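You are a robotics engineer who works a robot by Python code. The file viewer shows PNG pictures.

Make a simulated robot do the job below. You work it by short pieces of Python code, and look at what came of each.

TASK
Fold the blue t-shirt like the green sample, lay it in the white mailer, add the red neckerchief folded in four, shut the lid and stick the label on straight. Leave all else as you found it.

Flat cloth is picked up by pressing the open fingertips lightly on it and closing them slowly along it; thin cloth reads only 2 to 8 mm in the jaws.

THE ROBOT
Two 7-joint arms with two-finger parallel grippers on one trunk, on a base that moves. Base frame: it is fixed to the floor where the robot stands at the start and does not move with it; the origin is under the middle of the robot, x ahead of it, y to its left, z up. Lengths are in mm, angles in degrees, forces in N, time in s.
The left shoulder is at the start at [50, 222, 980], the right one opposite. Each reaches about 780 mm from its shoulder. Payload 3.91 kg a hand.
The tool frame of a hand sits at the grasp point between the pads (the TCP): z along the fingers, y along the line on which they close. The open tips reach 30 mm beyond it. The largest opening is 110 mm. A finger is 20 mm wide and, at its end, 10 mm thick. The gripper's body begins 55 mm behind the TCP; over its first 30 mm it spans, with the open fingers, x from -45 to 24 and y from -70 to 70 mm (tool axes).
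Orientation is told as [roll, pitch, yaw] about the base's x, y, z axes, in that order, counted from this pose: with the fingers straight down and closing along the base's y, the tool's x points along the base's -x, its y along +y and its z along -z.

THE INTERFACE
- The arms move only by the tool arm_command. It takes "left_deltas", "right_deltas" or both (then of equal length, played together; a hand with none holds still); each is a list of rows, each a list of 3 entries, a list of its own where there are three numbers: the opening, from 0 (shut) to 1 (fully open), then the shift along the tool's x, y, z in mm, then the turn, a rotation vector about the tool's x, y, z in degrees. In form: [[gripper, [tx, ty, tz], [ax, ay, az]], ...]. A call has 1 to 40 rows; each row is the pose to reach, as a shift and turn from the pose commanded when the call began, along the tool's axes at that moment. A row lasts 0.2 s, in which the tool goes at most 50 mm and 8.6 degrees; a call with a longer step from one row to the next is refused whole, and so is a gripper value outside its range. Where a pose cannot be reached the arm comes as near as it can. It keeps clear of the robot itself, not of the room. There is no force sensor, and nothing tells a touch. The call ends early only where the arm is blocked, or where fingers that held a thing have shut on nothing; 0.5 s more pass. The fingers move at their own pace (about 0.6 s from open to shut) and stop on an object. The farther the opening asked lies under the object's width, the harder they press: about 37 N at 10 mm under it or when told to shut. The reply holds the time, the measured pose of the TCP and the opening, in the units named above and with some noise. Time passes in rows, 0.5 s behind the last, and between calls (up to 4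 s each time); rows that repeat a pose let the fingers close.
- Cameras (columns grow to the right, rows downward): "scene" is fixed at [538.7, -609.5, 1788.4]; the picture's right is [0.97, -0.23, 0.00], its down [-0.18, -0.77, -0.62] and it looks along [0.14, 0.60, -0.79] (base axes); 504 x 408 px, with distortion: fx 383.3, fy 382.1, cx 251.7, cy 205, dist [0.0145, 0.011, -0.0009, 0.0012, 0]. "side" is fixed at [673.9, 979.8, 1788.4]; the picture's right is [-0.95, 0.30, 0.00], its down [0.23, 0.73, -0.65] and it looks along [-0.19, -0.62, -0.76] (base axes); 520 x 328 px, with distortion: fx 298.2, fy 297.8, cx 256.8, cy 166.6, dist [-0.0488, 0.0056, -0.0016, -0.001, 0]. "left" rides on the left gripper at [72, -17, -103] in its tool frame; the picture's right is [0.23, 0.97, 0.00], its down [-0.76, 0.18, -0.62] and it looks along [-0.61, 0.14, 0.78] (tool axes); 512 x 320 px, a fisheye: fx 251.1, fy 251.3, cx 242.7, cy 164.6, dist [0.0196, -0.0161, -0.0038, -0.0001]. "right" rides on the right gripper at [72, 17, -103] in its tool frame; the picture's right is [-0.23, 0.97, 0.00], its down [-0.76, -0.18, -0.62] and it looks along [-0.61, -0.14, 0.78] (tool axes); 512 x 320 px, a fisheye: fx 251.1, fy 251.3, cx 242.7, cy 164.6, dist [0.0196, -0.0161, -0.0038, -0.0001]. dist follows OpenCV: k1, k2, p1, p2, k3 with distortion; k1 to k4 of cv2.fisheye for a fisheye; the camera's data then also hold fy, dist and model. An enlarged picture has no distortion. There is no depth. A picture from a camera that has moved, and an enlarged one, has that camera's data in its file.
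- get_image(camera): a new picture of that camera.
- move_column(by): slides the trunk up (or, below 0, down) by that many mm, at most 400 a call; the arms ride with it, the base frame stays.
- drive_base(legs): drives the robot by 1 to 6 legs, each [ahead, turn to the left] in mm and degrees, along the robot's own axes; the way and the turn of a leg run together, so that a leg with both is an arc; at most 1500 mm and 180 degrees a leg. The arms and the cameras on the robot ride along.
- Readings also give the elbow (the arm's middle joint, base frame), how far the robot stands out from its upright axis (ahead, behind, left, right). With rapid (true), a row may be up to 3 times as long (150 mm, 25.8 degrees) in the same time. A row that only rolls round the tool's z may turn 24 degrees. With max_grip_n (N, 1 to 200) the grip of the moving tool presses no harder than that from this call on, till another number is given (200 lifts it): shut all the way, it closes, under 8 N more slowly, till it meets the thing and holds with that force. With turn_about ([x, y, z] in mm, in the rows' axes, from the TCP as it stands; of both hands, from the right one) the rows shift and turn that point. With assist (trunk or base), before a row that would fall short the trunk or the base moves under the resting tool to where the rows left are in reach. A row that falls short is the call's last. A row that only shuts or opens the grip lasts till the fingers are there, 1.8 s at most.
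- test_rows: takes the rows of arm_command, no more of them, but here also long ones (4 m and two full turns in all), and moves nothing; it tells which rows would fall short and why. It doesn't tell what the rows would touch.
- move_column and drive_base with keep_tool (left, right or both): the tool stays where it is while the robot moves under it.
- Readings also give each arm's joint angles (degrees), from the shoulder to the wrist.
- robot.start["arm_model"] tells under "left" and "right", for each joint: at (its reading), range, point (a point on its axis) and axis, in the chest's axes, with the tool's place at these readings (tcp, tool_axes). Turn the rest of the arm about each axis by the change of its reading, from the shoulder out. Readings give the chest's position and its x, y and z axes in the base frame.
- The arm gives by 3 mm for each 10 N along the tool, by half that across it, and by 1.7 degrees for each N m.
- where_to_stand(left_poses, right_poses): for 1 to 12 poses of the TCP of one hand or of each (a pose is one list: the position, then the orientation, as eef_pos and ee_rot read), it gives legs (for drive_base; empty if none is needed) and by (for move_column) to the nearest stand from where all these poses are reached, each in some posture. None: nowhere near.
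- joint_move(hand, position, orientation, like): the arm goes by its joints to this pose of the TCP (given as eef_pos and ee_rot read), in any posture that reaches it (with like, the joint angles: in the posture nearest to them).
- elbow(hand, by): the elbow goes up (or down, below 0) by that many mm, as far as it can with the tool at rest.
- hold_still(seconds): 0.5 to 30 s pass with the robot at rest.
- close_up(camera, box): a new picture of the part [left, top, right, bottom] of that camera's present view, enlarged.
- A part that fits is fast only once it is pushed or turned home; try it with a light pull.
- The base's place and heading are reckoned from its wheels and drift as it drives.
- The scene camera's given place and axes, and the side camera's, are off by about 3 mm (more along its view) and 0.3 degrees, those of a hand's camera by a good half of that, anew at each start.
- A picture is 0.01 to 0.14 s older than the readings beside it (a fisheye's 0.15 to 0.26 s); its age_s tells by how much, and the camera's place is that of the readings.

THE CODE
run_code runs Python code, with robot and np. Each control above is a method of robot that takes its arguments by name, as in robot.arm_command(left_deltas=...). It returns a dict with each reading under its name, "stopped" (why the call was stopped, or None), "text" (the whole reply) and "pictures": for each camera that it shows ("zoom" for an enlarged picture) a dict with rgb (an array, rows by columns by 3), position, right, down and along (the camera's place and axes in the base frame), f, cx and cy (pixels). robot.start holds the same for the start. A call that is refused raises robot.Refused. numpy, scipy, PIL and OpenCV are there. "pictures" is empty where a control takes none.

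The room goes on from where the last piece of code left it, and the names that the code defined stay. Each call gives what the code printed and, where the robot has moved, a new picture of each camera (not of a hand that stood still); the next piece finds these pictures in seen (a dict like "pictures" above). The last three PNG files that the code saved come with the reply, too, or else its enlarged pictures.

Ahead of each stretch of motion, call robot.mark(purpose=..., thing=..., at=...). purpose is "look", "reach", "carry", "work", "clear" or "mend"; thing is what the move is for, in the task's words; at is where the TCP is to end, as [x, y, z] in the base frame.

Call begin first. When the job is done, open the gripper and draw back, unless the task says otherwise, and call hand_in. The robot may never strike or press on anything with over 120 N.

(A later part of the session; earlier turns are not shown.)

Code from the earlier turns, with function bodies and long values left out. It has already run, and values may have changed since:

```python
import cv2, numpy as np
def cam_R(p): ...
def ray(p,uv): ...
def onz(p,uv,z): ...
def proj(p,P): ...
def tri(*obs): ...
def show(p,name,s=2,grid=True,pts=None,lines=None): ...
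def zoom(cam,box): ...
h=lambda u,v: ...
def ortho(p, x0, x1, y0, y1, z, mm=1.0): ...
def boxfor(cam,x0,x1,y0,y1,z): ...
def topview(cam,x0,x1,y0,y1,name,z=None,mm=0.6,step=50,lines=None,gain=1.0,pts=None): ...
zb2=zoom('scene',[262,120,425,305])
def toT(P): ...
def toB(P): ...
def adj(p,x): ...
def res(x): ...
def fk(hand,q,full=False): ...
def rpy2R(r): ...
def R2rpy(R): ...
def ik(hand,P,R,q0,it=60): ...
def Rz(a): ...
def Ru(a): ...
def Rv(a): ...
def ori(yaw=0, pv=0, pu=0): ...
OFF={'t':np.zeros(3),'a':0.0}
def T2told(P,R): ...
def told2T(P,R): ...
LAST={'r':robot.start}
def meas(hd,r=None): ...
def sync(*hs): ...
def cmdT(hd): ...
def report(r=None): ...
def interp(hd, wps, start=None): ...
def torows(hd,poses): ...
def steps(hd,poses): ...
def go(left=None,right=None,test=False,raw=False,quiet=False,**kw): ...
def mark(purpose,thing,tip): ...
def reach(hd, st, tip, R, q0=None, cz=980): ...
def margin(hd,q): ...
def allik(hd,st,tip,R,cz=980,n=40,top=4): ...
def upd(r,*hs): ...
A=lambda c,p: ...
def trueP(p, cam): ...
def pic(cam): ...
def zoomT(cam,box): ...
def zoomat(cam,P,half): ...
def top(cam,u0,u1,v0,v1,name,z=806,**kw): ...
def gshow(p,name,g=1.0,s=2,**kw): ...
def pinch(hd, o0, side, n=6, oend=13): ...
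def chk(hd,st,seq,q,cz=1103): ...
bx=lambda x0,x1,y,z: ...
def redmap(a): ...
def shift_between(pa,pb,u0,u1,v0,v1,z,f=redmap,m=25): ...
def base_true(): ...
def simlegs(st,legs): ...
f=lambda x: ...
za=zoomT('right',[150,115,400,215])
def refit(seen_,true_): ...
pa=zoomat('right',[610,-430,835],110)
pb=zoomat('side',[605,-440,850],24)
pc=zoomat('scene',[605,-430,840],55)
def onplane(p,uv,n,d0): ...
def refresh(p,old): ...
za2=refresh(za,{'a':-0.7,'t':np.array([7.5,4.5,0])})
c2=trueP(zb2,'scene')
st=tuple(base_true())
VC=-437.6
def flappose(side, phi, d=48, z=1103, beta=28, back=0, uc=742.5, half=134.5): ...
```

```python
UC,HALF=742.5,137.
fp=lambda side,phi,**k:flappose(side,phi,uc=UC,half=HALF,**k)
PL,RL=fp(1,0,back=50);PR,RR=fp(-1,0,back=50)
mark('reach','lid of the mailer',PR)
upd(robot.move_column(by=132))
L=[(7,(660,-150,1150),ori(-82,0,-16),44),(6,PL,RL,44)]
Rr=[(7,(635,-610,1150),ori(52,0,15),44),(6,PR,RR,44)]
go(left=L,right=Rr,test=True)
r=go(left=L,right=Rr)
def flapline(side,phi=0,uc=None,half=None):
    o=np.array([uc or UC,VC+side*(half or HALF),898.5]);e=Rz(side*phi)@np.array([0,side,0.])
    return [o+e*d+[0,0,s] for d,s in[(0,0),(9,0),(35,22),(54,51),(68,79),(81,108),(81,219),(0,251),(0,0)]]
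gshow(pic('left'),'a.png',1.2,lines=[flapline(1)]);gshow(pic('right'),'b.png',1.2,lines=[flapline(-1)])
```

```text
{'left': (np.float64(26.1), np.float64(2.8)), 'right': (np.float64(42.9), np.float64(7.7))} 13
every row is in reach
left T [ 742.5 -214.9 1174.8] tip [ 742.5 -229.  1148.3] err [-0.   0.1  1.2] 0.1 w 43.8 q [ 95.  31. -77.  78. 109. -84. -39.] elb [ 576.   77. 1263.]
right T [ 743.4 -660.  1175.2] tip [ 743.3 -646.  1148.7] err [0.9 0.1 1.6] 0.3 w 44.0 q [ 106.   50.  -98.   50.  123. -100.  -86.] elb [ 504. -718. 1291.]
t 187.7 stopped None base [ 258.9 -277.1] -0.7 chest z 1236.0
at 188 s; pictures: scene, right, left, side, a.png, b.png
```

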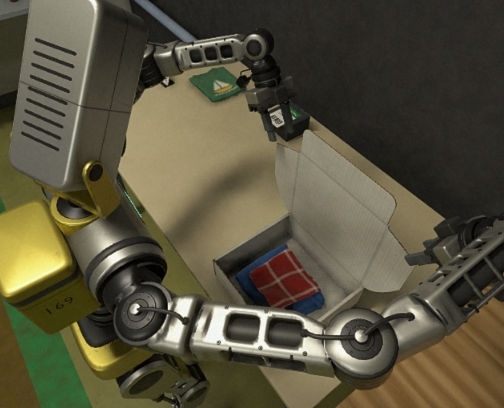

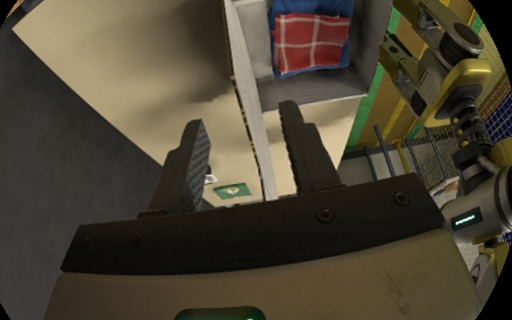

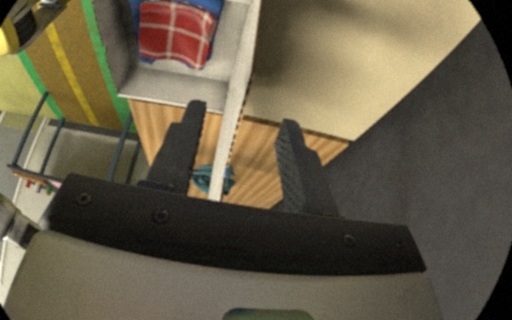

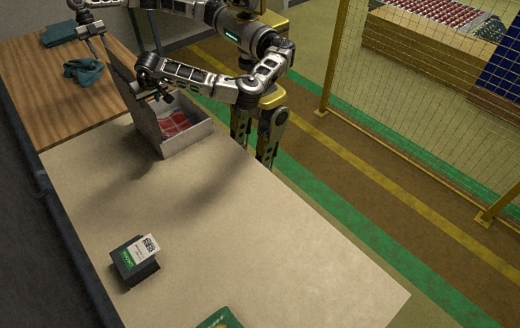

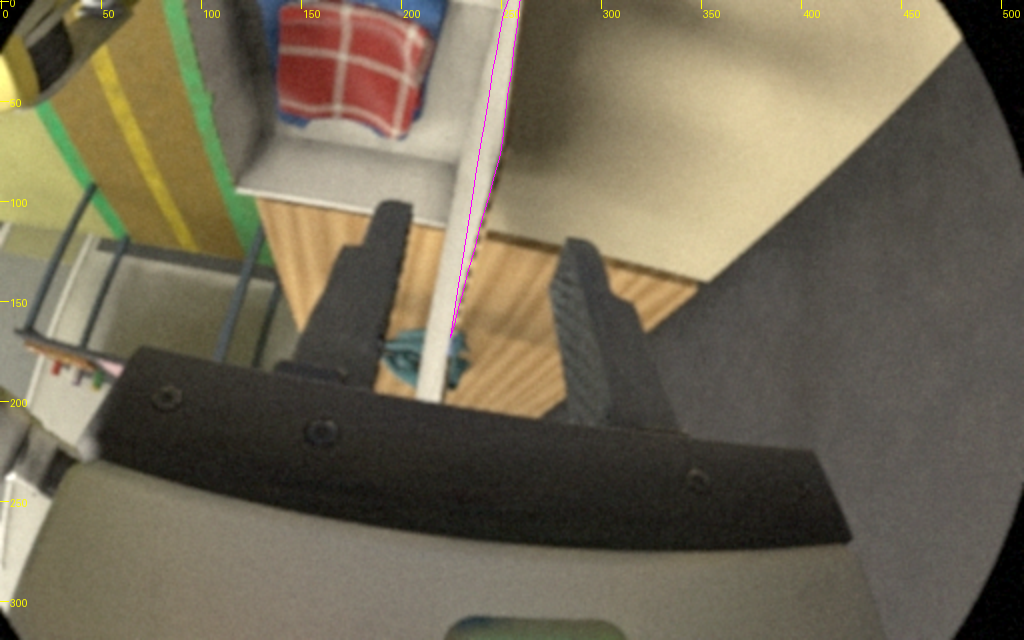

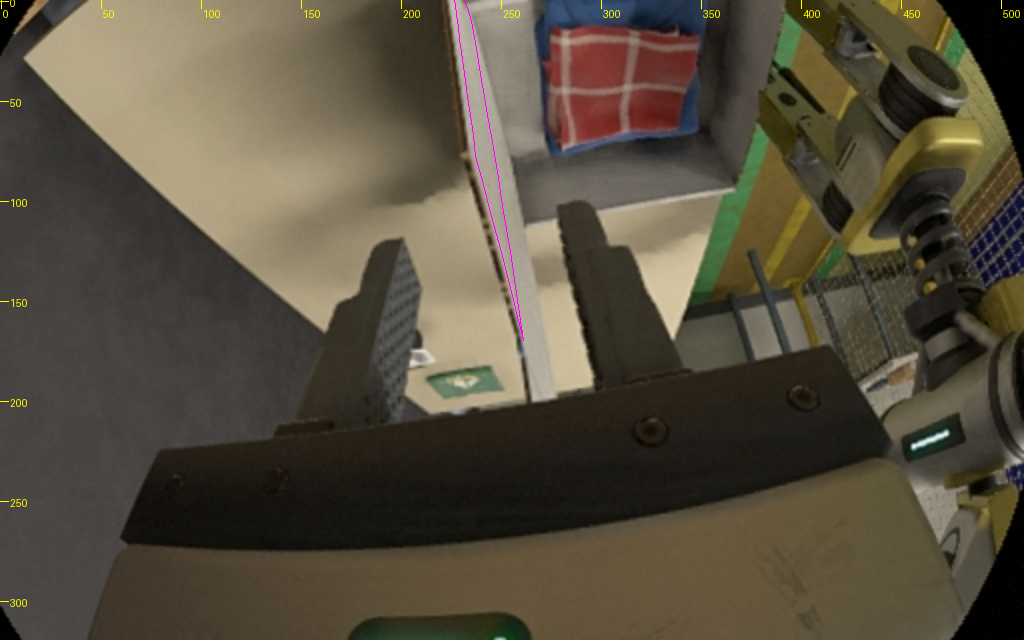

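```python
report()
```

```text
left T [ 742.5 -214.9 1174.8] tip [ 742.5 -229.  1148.3] err [-0.   0.1  1.2] 0.1 w 43.8 q [ 95.  31. -77.  78. 109. -84. -39.] elb [ 576.   77. 1263.]
right T [ 743.4 -660.  1175.2] tip [ 743.3 -646.  1148.7] err [0.9 0.1 1.6] 0.3 w 44.0 q [ 106.   50.  -98.   50.  123. -100.  -86.] elb [ 504. -718. 1291.]
t 187.7 stopped None base [ 258.9 -277.1] -0.7 chest z 1236.0
at 188 s; pictures: none, as the robot has not moved
```

```python
gshow(pic('left'),'l.png',1.2,lines=[flapline(1)])
gshow(pic('right'),'r.png',1.2,lines=[flapline(-1)])
z=zoomat('scene',[660,-437,1000],110); gshow(z,'s.png',1.0,s=1)
print(base_true())
```

```text
[ 222.8 -279.    -1.6]
at 188 s; pictures: l.png, r.png, s.png
```

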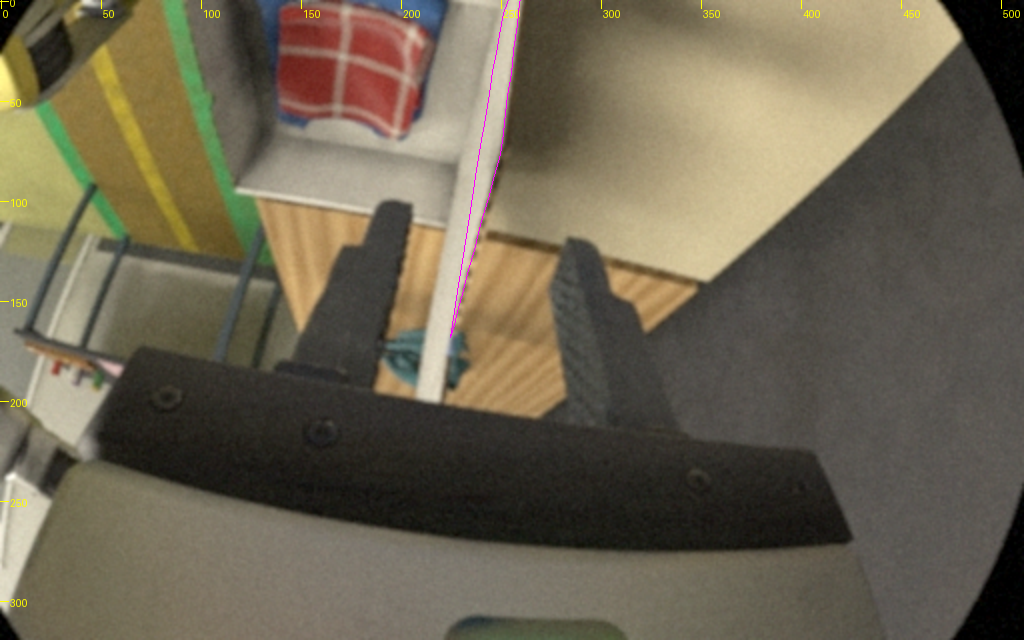

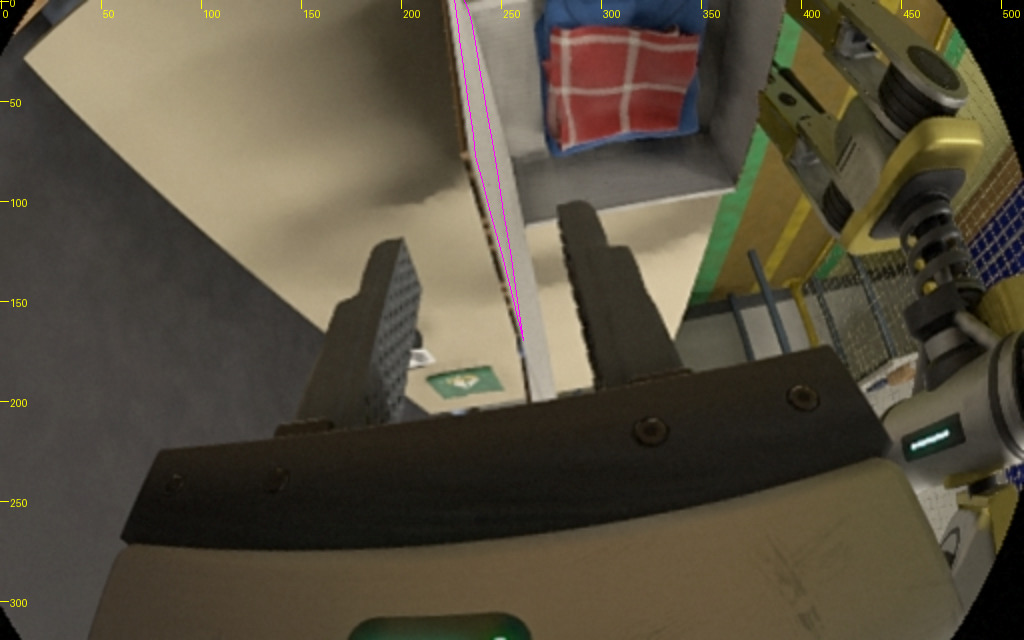

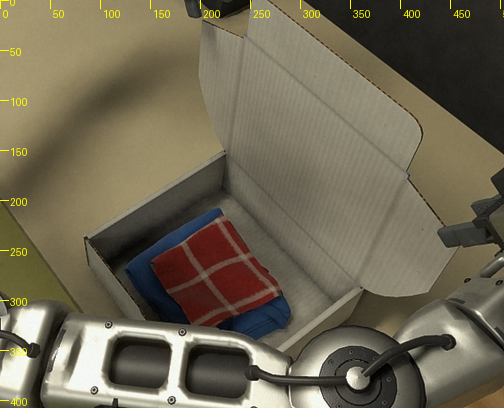

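```python
mark('reach','side flaps of the lid',fp(1,0)[0])
tl,Rl=fp(1,0);tr,Rr=fp(-1,0)
tl=tl+[0.5,0,0];tr=tr+[1.0,0,0]
go(left=[(3,tl,Rl,22),(1,tl,Rl,0)],right=[(3,tr,Rr,22),(1,tr,Rr,0)],max_grip_n=15)
gshow(pic('left'),'l.png',1.2,lines=[flapline(1)])
gshow(pic('right'),'r.png',1.2,lines=[flapline(-1)])
z=zoomat('scene',[660,-437,1050],110); gshow(z,'s.png',1.0,s=2)
```

```text
left T [ 742.6 -238.8 1130.2] tip [ 742.6 -252.8 1103.7] err [-0.4 -0.2  0.7] 0.0 w 2.6 q [ 91.  29. -80.  79. 106. -78. -38.] elb [ 582.   68. 1246.]
right T [ 743.9 -636.8 1130.5] tip [ 743.9 -622.8 1104. ] err [ 0.4 -0.1  1. ] 0.1 w 2.6 q [101.  52. -97.  59. 123. -92. -83.] elb [ 499. -727. 1273.]
t 189.8 stopped None base [ 258.9 -277.1] -0.7 chest z 1238.4
at 190 s; pictures: scene, right, left, side, l.png, r.png, s.png
```

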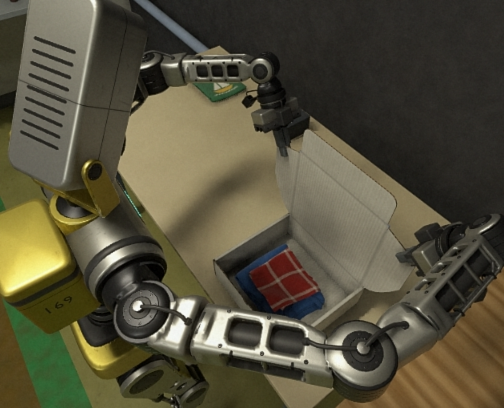

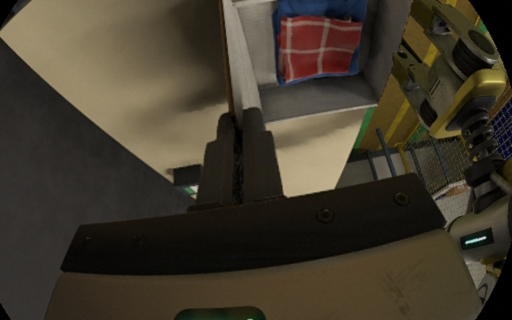

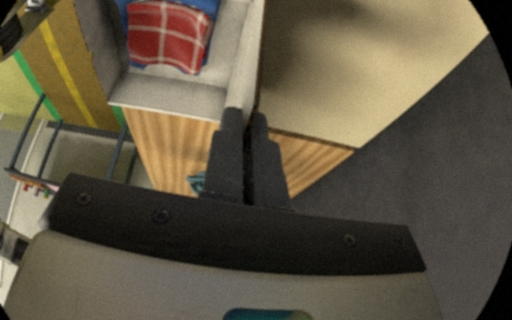

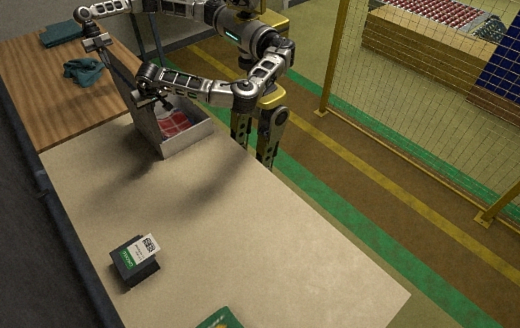

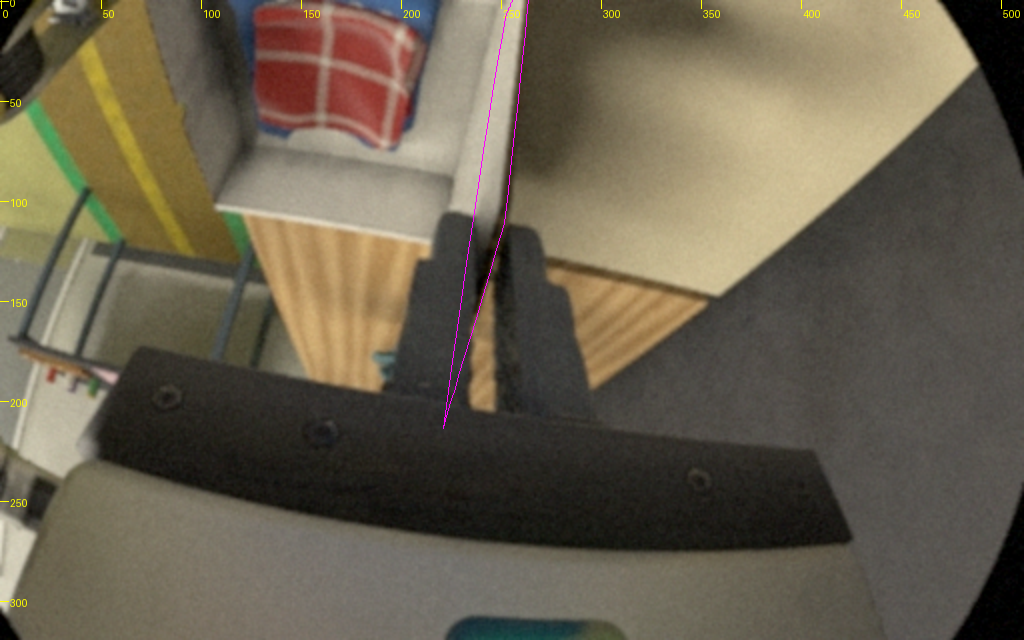

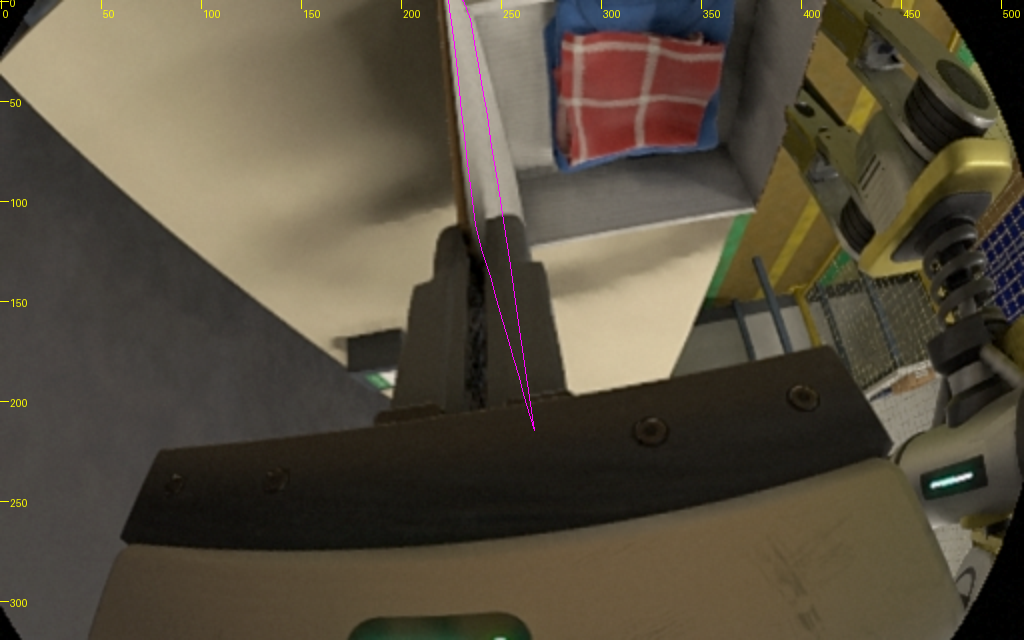

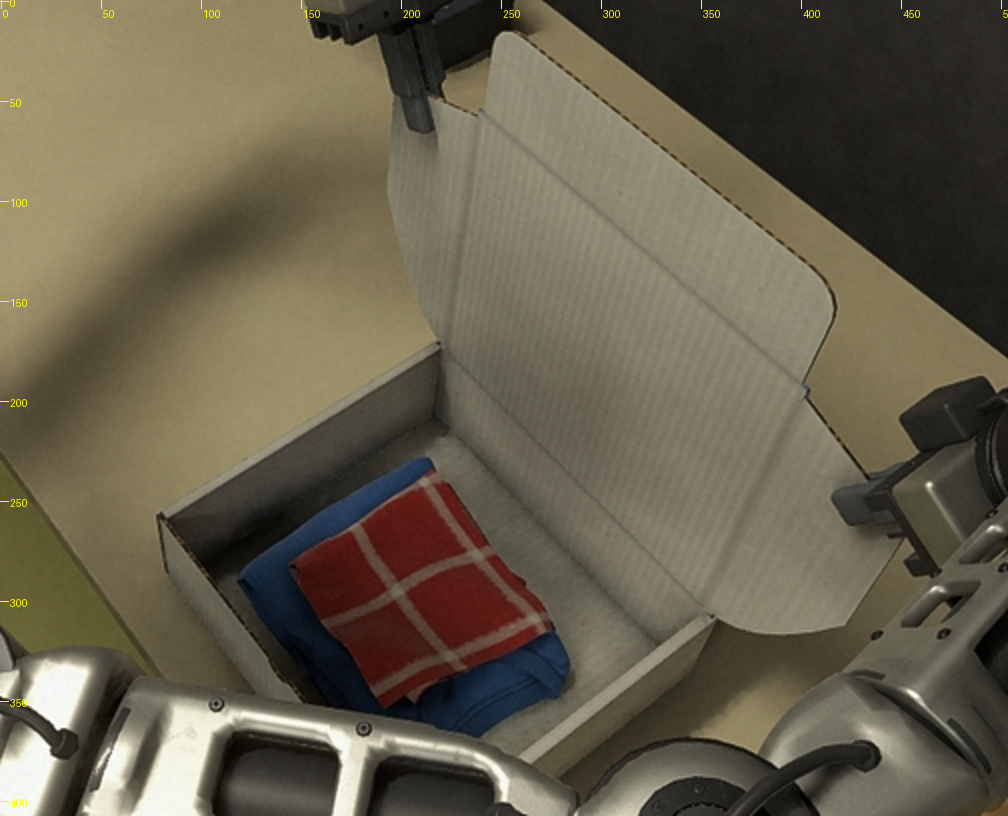

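```python
def arc(side,phis,o=0,du=0,**k):
    out=[]
    for ph in phis:
        t,R=fp(side,ph,**k);t=t+[du,0,0];out.append((t-30*R[:,2],R,o))
    return out
ph=np.r_[4,np.arange(11,105,7.8),109,112]
print(ph)
go(left=arc(1,ph,du=0.3),right=arc(-1,ph,du=1.0),raw=True,test=True)
for s in(1,-1):
    t,R=fp(s,112); print(t, t-85*R[:,2], t-160*R[:,2], t-133*R[:,2]+72*R[:,0], R.round(2))
```

```text
[  4.   11.   18.8  26.6  34.4  42.2  50.   57.8  65.6  73.4  81.2  89.   96.8 104.6 109.  112. ]
{'left': (np.float64(8.4), np.float64(7.8)), 'right': (np.float64(8.4), np.float64(7.8))} 16
every row is in reach
[ 698.  -318.6 1103. ] [ 661.  -333.5 1178.1] [ 628.3 -346.7 1244.3] [ 581.2 -365.8 1186.6] [[-0.8 -0.4  0.4]
 [-0.3  0.9  0.2]
 [-0.5 -0.  -0.9]]
[ 698.  -556.6 1103. ] [ 661.  -541.7 1178.1] [ 628.3 -528.5 1244.3] [ 581.2 -509.4 1186.6] [[-0.8  0.4  0.4]
 [ 0.3  0.9 -0.2]
 [-0.5  0.  -0.9]]
at 190 s; pictures: scene, side
```

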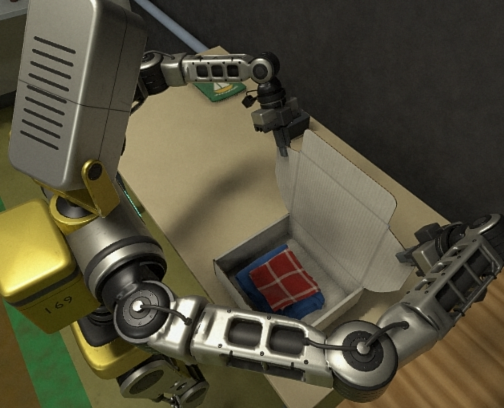

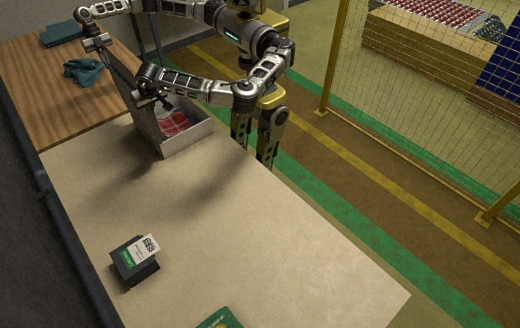

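```python
mark('work','side flaps of the lid',fp(1,112)[0])
go(left=arc(1,ph,du=0.3),right=arc(-1,ph,du=1.0),raw=True)
gshow(pic('left'),'l.png',1.2,lines=[flapline(1,112)])
gshow(pic('right'),'r.png',1.2,lines=[flapline(-1,112)])
z=zoomat('scene',[660,-437,1050],110); gshow(z,'s.png',1.0,s=2,lines=[flapline(1,112),flapline(-1,112)])
```

```text
left T [ 684.8 -323.3 1130.7] tip [ 698.  -318.  1104.3] err [-0.4  0.5  1.2] 0.2 w 2.6 q [104.   3. -93.  90.  77. -97. 108.] elb [ 601.  -63. 1305.]
right T [ 686.5 -551.3 1130.6] tip [ 699.6 -556.7 1104.1] err [0.6 0.  1.1] 0.2 w 2.6 q [ 116.   56. -109.  116.   76.  -81.   81.] elb [ 470. -741. 1311.]
t 193.8 stopped None base [ 258.9 -277.1] -0.7 chest z 1236.2
at 194 s; pictures: scene, right, left, side, l.png, r.png, s.png
```

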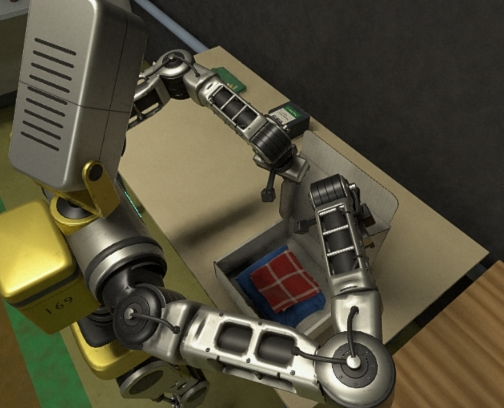

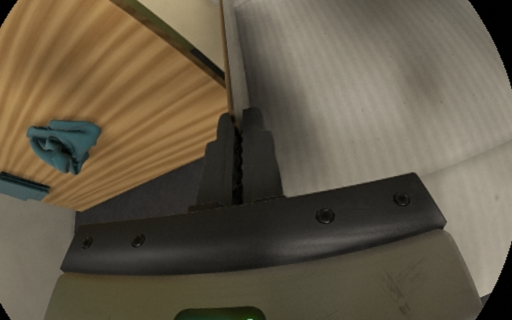

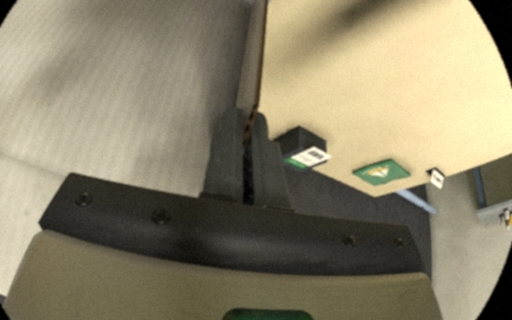

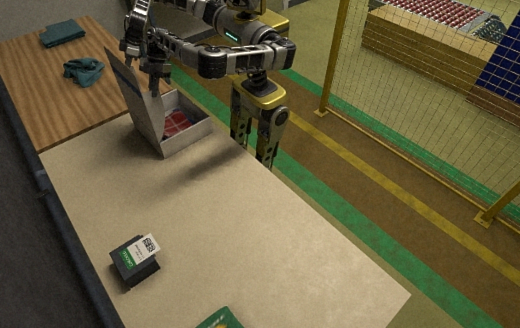

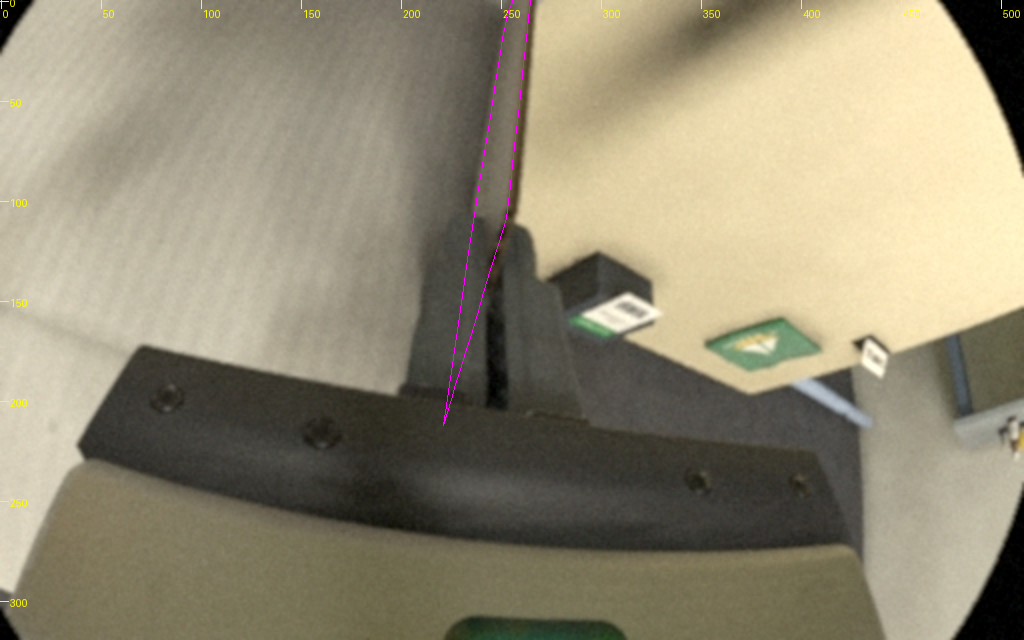

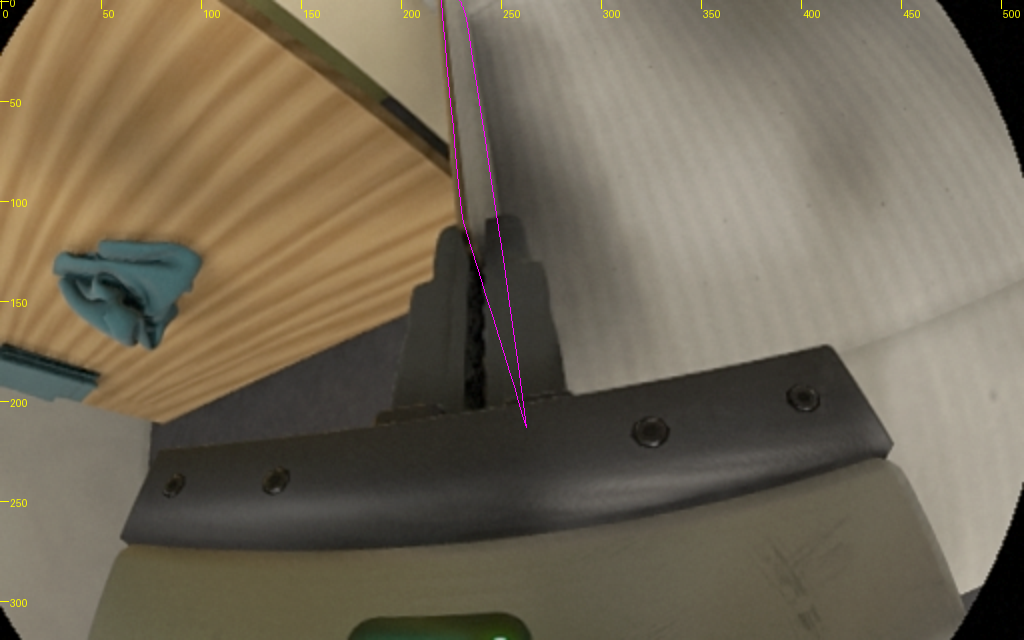

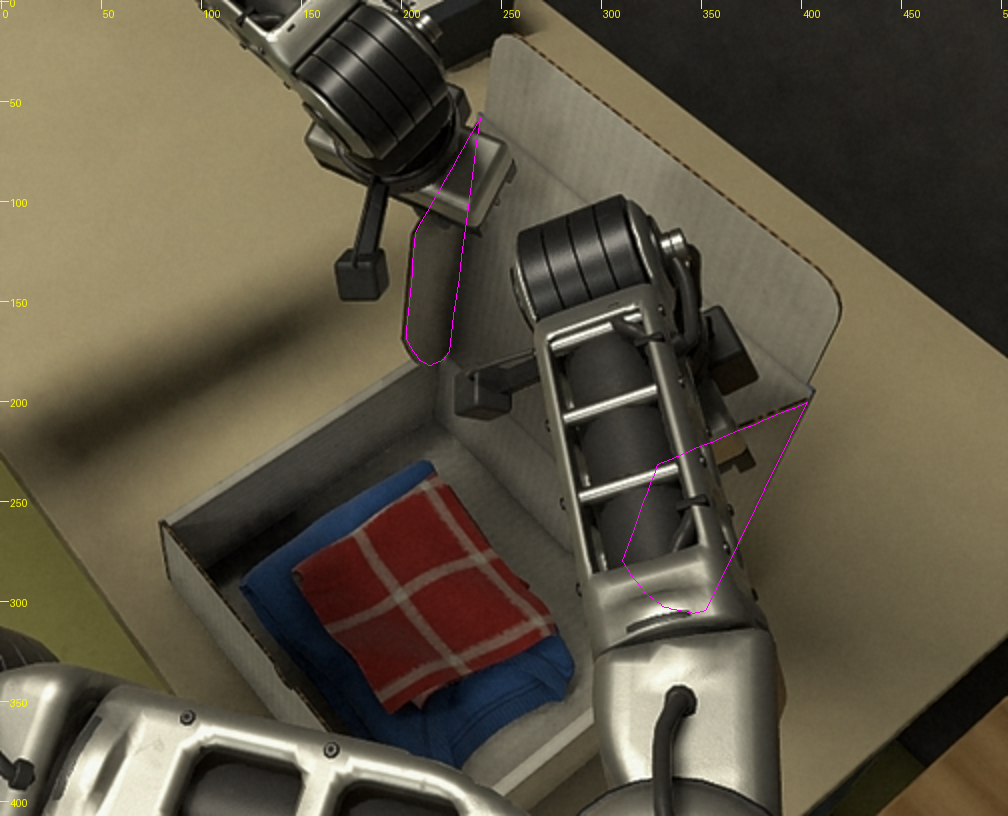

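```python
mark('clear','side flaps of the lid',fp(1,108,back=6)[0])
tl,Rl=fp(1,108,back=6);tr,Rr=fp(-1,108,back=6)
go(left=[(1,tl,Rl,85)],right=[(1,tr+[1,0,0],Rr,85)])
pl=pic('left');pr=pic('right')
gshow(pl,'l.png',1.2,lines=[flapline(1,a) for a in(70,80,90,100)])
gshow(pr,'r.png',1.2,lines=[flapline(-1,a) for a in(70,80,90,100)])
z=zoomat('scene',[660,-437,1050],110); gshow(z,'s.png',1.0,s=2,lines=[flapline(1,90),flapline(-1,90)])
```

```text
left T [ 680.2 -320.9 1136.1] tip [ 693.7 -316.6 1109.7] err [-0.5 -0.2  1.3] 0.2 w 84.5 q [104.   5. -92.  93.  77. -96. 105.] elb [ 601.  -54. 1308.]
right T [ 682.4 -554.4 1136.5] tip [ 695.9 -558.9 1110.1] err [0.6 0.1 1.7] 0.2 w 85.6 q [ 117.   58. -108.  118.   77.  -80.   76.] elb [ 460. -747. 1309.]
t 194.6 stopped None base [ 258.9 -277.1] -0.7 chest z 1236.2
at 195 s; pictures: scene, right, left, side, l.png, r.png, s.png
```

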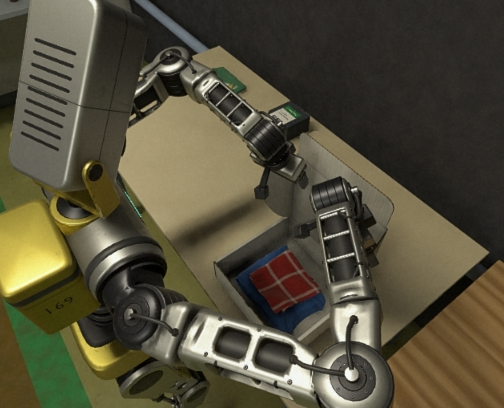

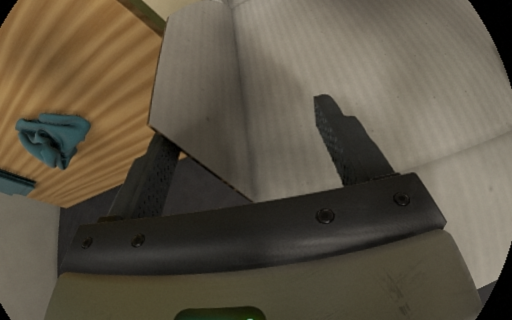

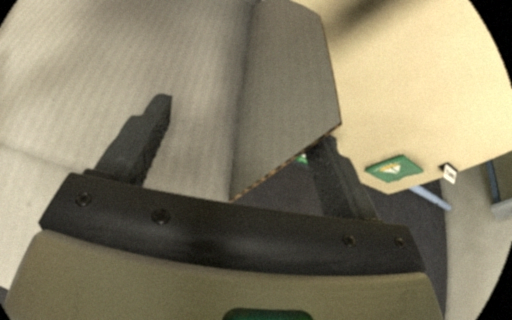

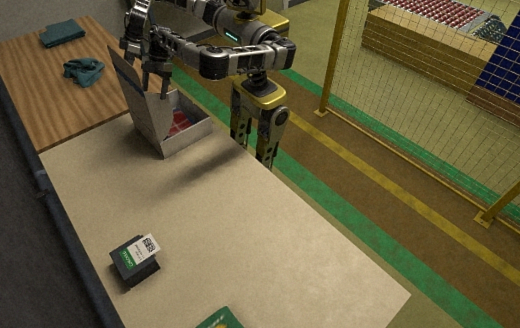

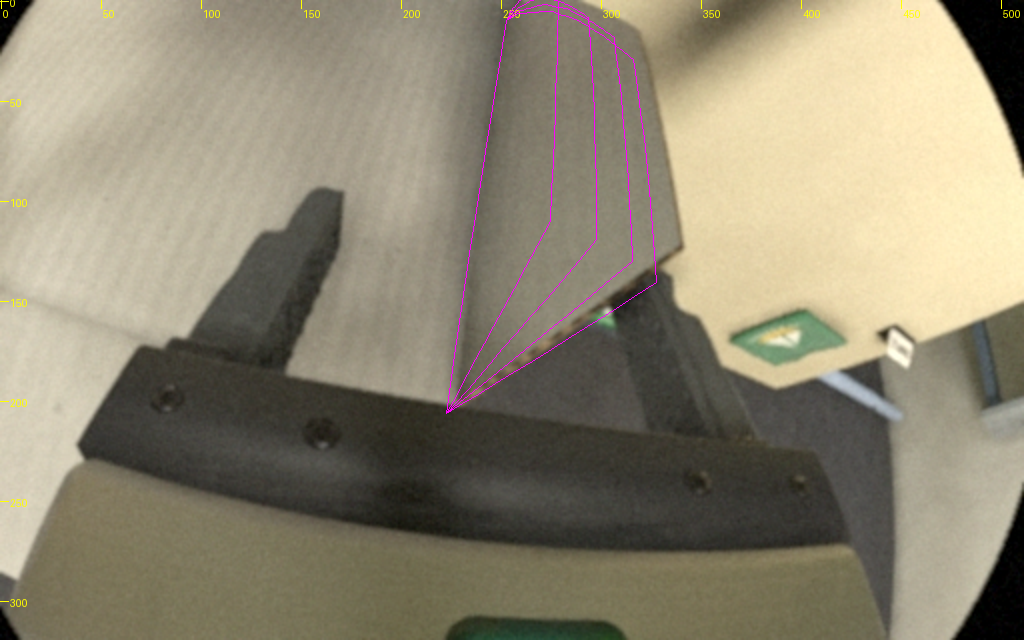

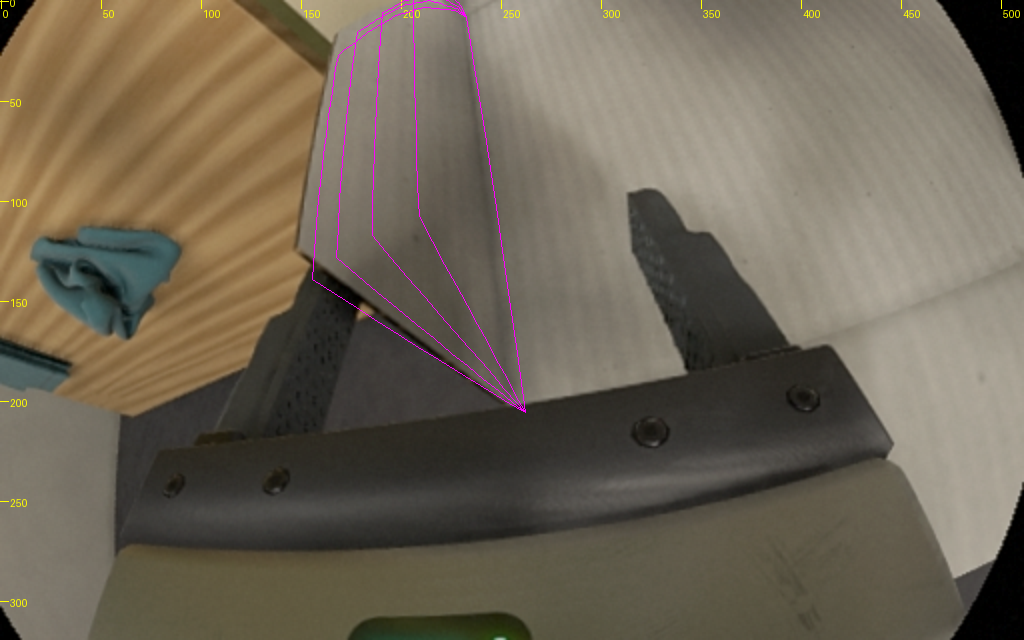

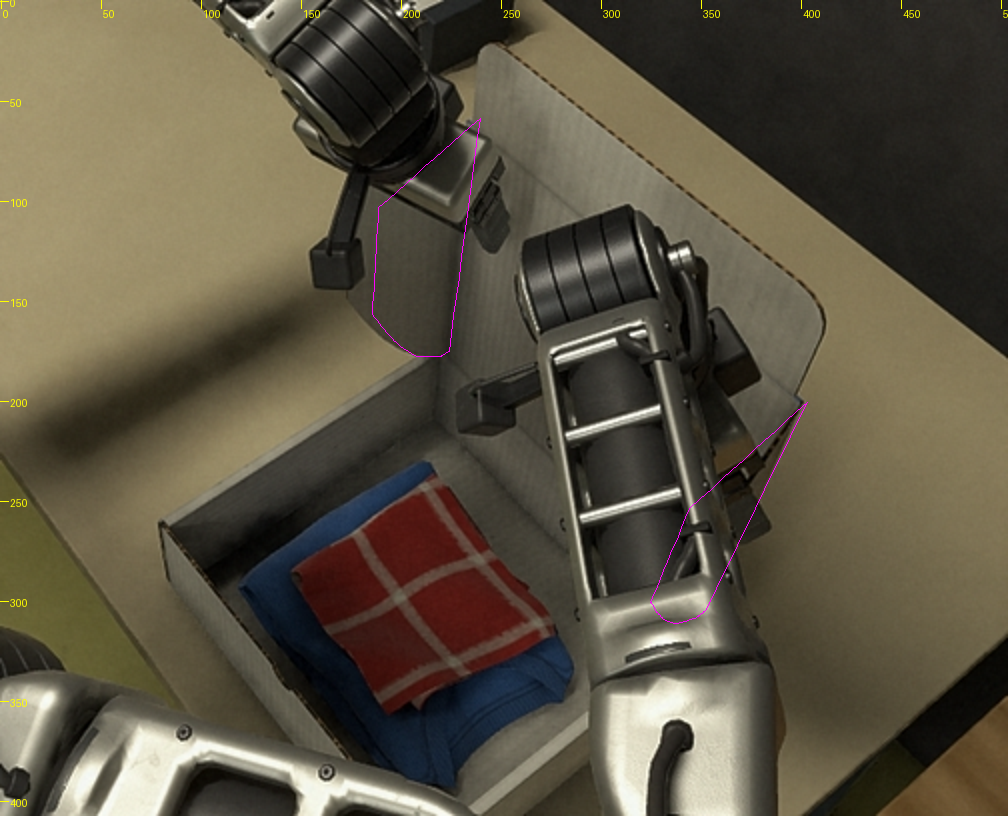

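```python
from scipy.optimize import least_squares
BX=dict(du=0.,dv=0.,yaw=0.)
def boxT(P,bx=None):
    bx=bx or BX;c=np.array([612.,VC,0]);P=np.array(P,float)
    return (P-c)@Rz(bx['yaw']).T+c+[bx['du'],bx['dv'],0]
def lidR(th):
    # rotation taking the upright lid (th=90) to angle th (0 = shut)
    a=np.radians(90-th);return np.array([[np.cos(a),0,-np.sin(a)],[0,1,0],[np.sin(a),0,np.cos(a)]])
HG=np.array([UC,VC,898.5])
def lidP(P,th,bx=None): return boxT((np.array(P,float)-HG)@lidR(th).T+HG,bx)
def sfl(side,phi,th,bx=None): return lidP(flapline(side,phi),th,bx)
def ffl(psi,th,bx=None):
    e=np.array([-np.sin(np.radians(psi)),0,np.cos(np.radians(psi))]);o=HG+[0,0,254.5]
    return lidP([o+e*d+[0,v,0] for d,v in[(0,133),(58,133),(74,127),(80,111),(80,-111),(74,-127),(58,-133),(0,-133),(0,133)]],th,bx)
def rim(bx=None): return boxT([[743.8,-288,896.5],[744.6,-587.5,896.5],[479,-588,896.5],[480,-289,896.5],[743.8,-288,896.5]],bx)
zl=zoomT('left',[220,0,380,220]);zr=zoomT('right',[120,0,280,220])
gshow(zl,'l.png',1.3,s=2);gshow(zr,'r.png',1.3,s=2)
zs=zoomat('side',[700,-437,1050],70);gshow(zs,'s.png',1.2,s=2,lines=[rim(),sfl(1,65,87),ffl(0,87)])
```

```text
at 195 s; pictures: l.png, r.png, s.png
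```

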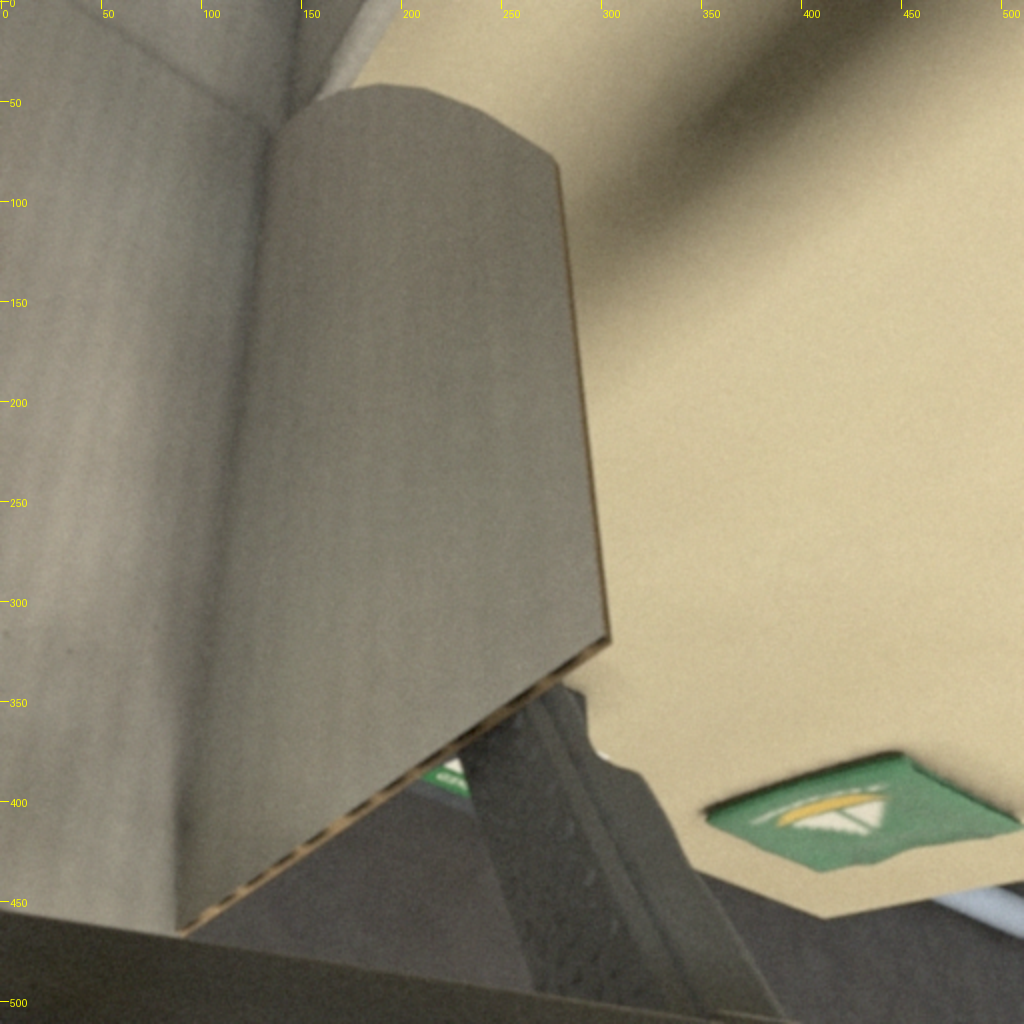

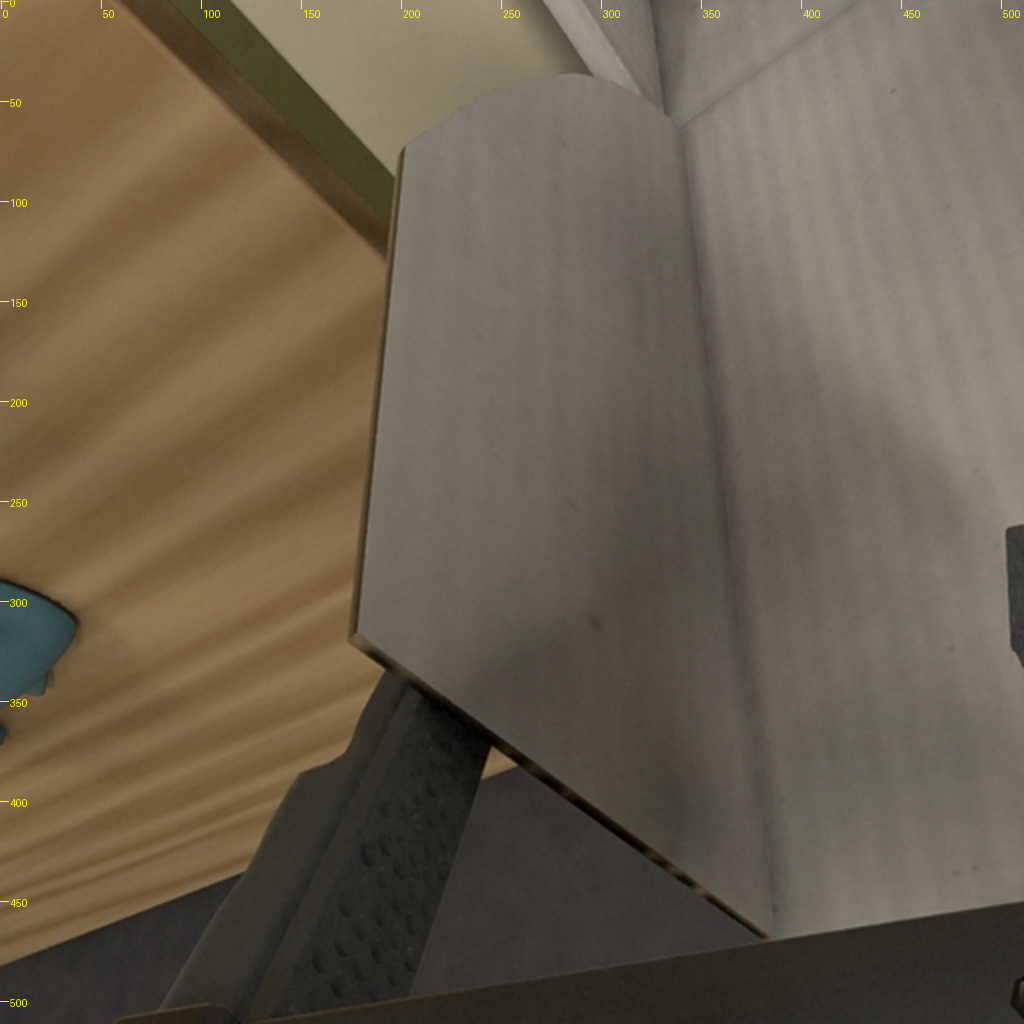

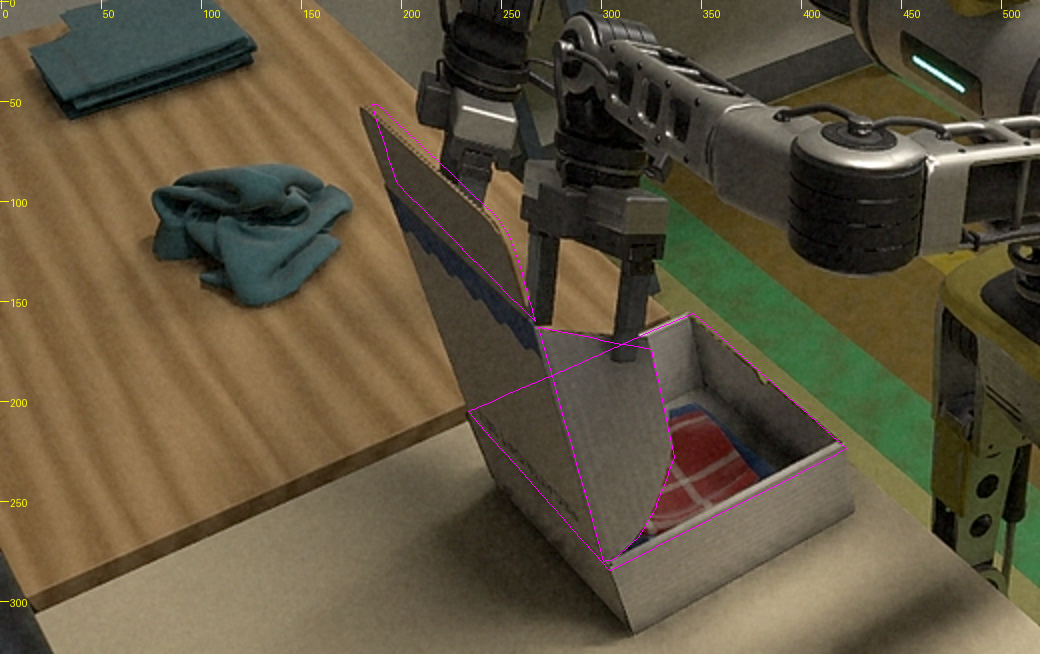

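```python
print(tri((zl,h(608,638)),(zs,h(650,335))))
print(tri((zl,h(556,162)),(zs,h(675,455))))
print(tri((zl,h(178,935)),(zs,h(539,327))))
def model(x):
    th,pl_,pr_,du,dv,yaw,s1,s2,D=x;bx=dict(du=du,dv=dv,yaw=yaw)
    def P(side,phi,d,s):
        o=np.array([UC,VC+side*HALF,898.5]);e=Rz(side*phi)@np.array([0,side,0.]);return lidP([o+e*d+[0,0,s]],th,bx)
    r=[proj(zl,P(1,pl_,D,s1))[0]-h(608,638),proj(zl,P(1,pl_,D,s2))[0]-h(556,162),proj(zl,P(1,pl_,0,251))[0]-h(178,935),proj(zl,P(1,pl_,0,0))[0]-h(276,130),
       proj(zr,P(-1,pr_,D,s1))[0]-h(352,638),proj(zr,P(-1,pr_,D,s2))[0]-h(401,150),proj(zr,P(-1,pr_,0,251))[0]-h(776,940),proj(zr,P(-1,pr_,0,0))[0]-h(682,127),
       (proj(zs,P(1,pl_,D,s1))[0]-h(650,335)),(proj(zs,P(1,pl_,D,s2))[0]-h(675,455))]
    return np.concatenate(r)
f=least_squares(model,[87,65,65,0,0,0,225,108,81]);print(f.x.round(1),f.fun.round(1))
for hd,side in(('left',1),('right',-1)):
    P,R=meas(hd);bx=dict(du=f.x[3],dv=f.x[4],yaw=f.x[5])
    L=sfl(side,f.x[1 if side>0 else 2],f.x[0],bx);n=np.cross(L[5]-L[0],L[7]-L[0]);n/=np.linalg.norm(n);n*=np.sign(n[1]*side)
    ys=np.sign(R[1,1]*side)
    for x_,z_ in[(10,30),(-10,30),(-10,10),(-10,5)]:
        Q=P+R@[x_,ys*42.5,z_];print(hd,Q.round(1),round((Q-L[0])@n,1))
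```

```text
(array([ 650.1, -279.7, 1116.4]), [0.3, 0.3])
(array([ 658.4, -274.9,  995.8]), [0.4, 0.4])
(array([ 728.8, -301.8, 1148.9]), [0.6, 0.6])
[ 88.1  70.2  74.4  -3.2  -3.9   1.1 217.5 102.9  81. ] [-0.5  0.1  1.  -0.5  1.1 -0.4  0.2  2.2  0.4  0.6 -0.  -0.2 -1.4  2.3 -0.9 -0.1  0.3  3.2  0.5 -2.1]
left [ 672.3 -278.8 1104.9] 3.6
left [ 689.1 -273.4 1114.3] 14.2
left [ 680.1 -276.3 1131.9] 8.8
left [ 677.8 -277.  1136.4] 7.5
right [ 674.4 -596.6 1105.4] 2.2
right [ 691.1 -602.  1114.9] 12.3
right [ 682.1 -599.1 1132.5] 7.1
right [ 679.9 -598.3 1136.9] 5.8
at 195 s; pictures: none, as the robot has not moved
```

```python
from matplotlib.path import Path as _P
```

```text
Traceback (most recent call last):
  File "code91", line 2, in <module>
    from matplotlib.path import Path as _P
ModuleNotFoundError: No module named 'matplotlib'
at 195 s; pictures: none, as the robot has not moved
```

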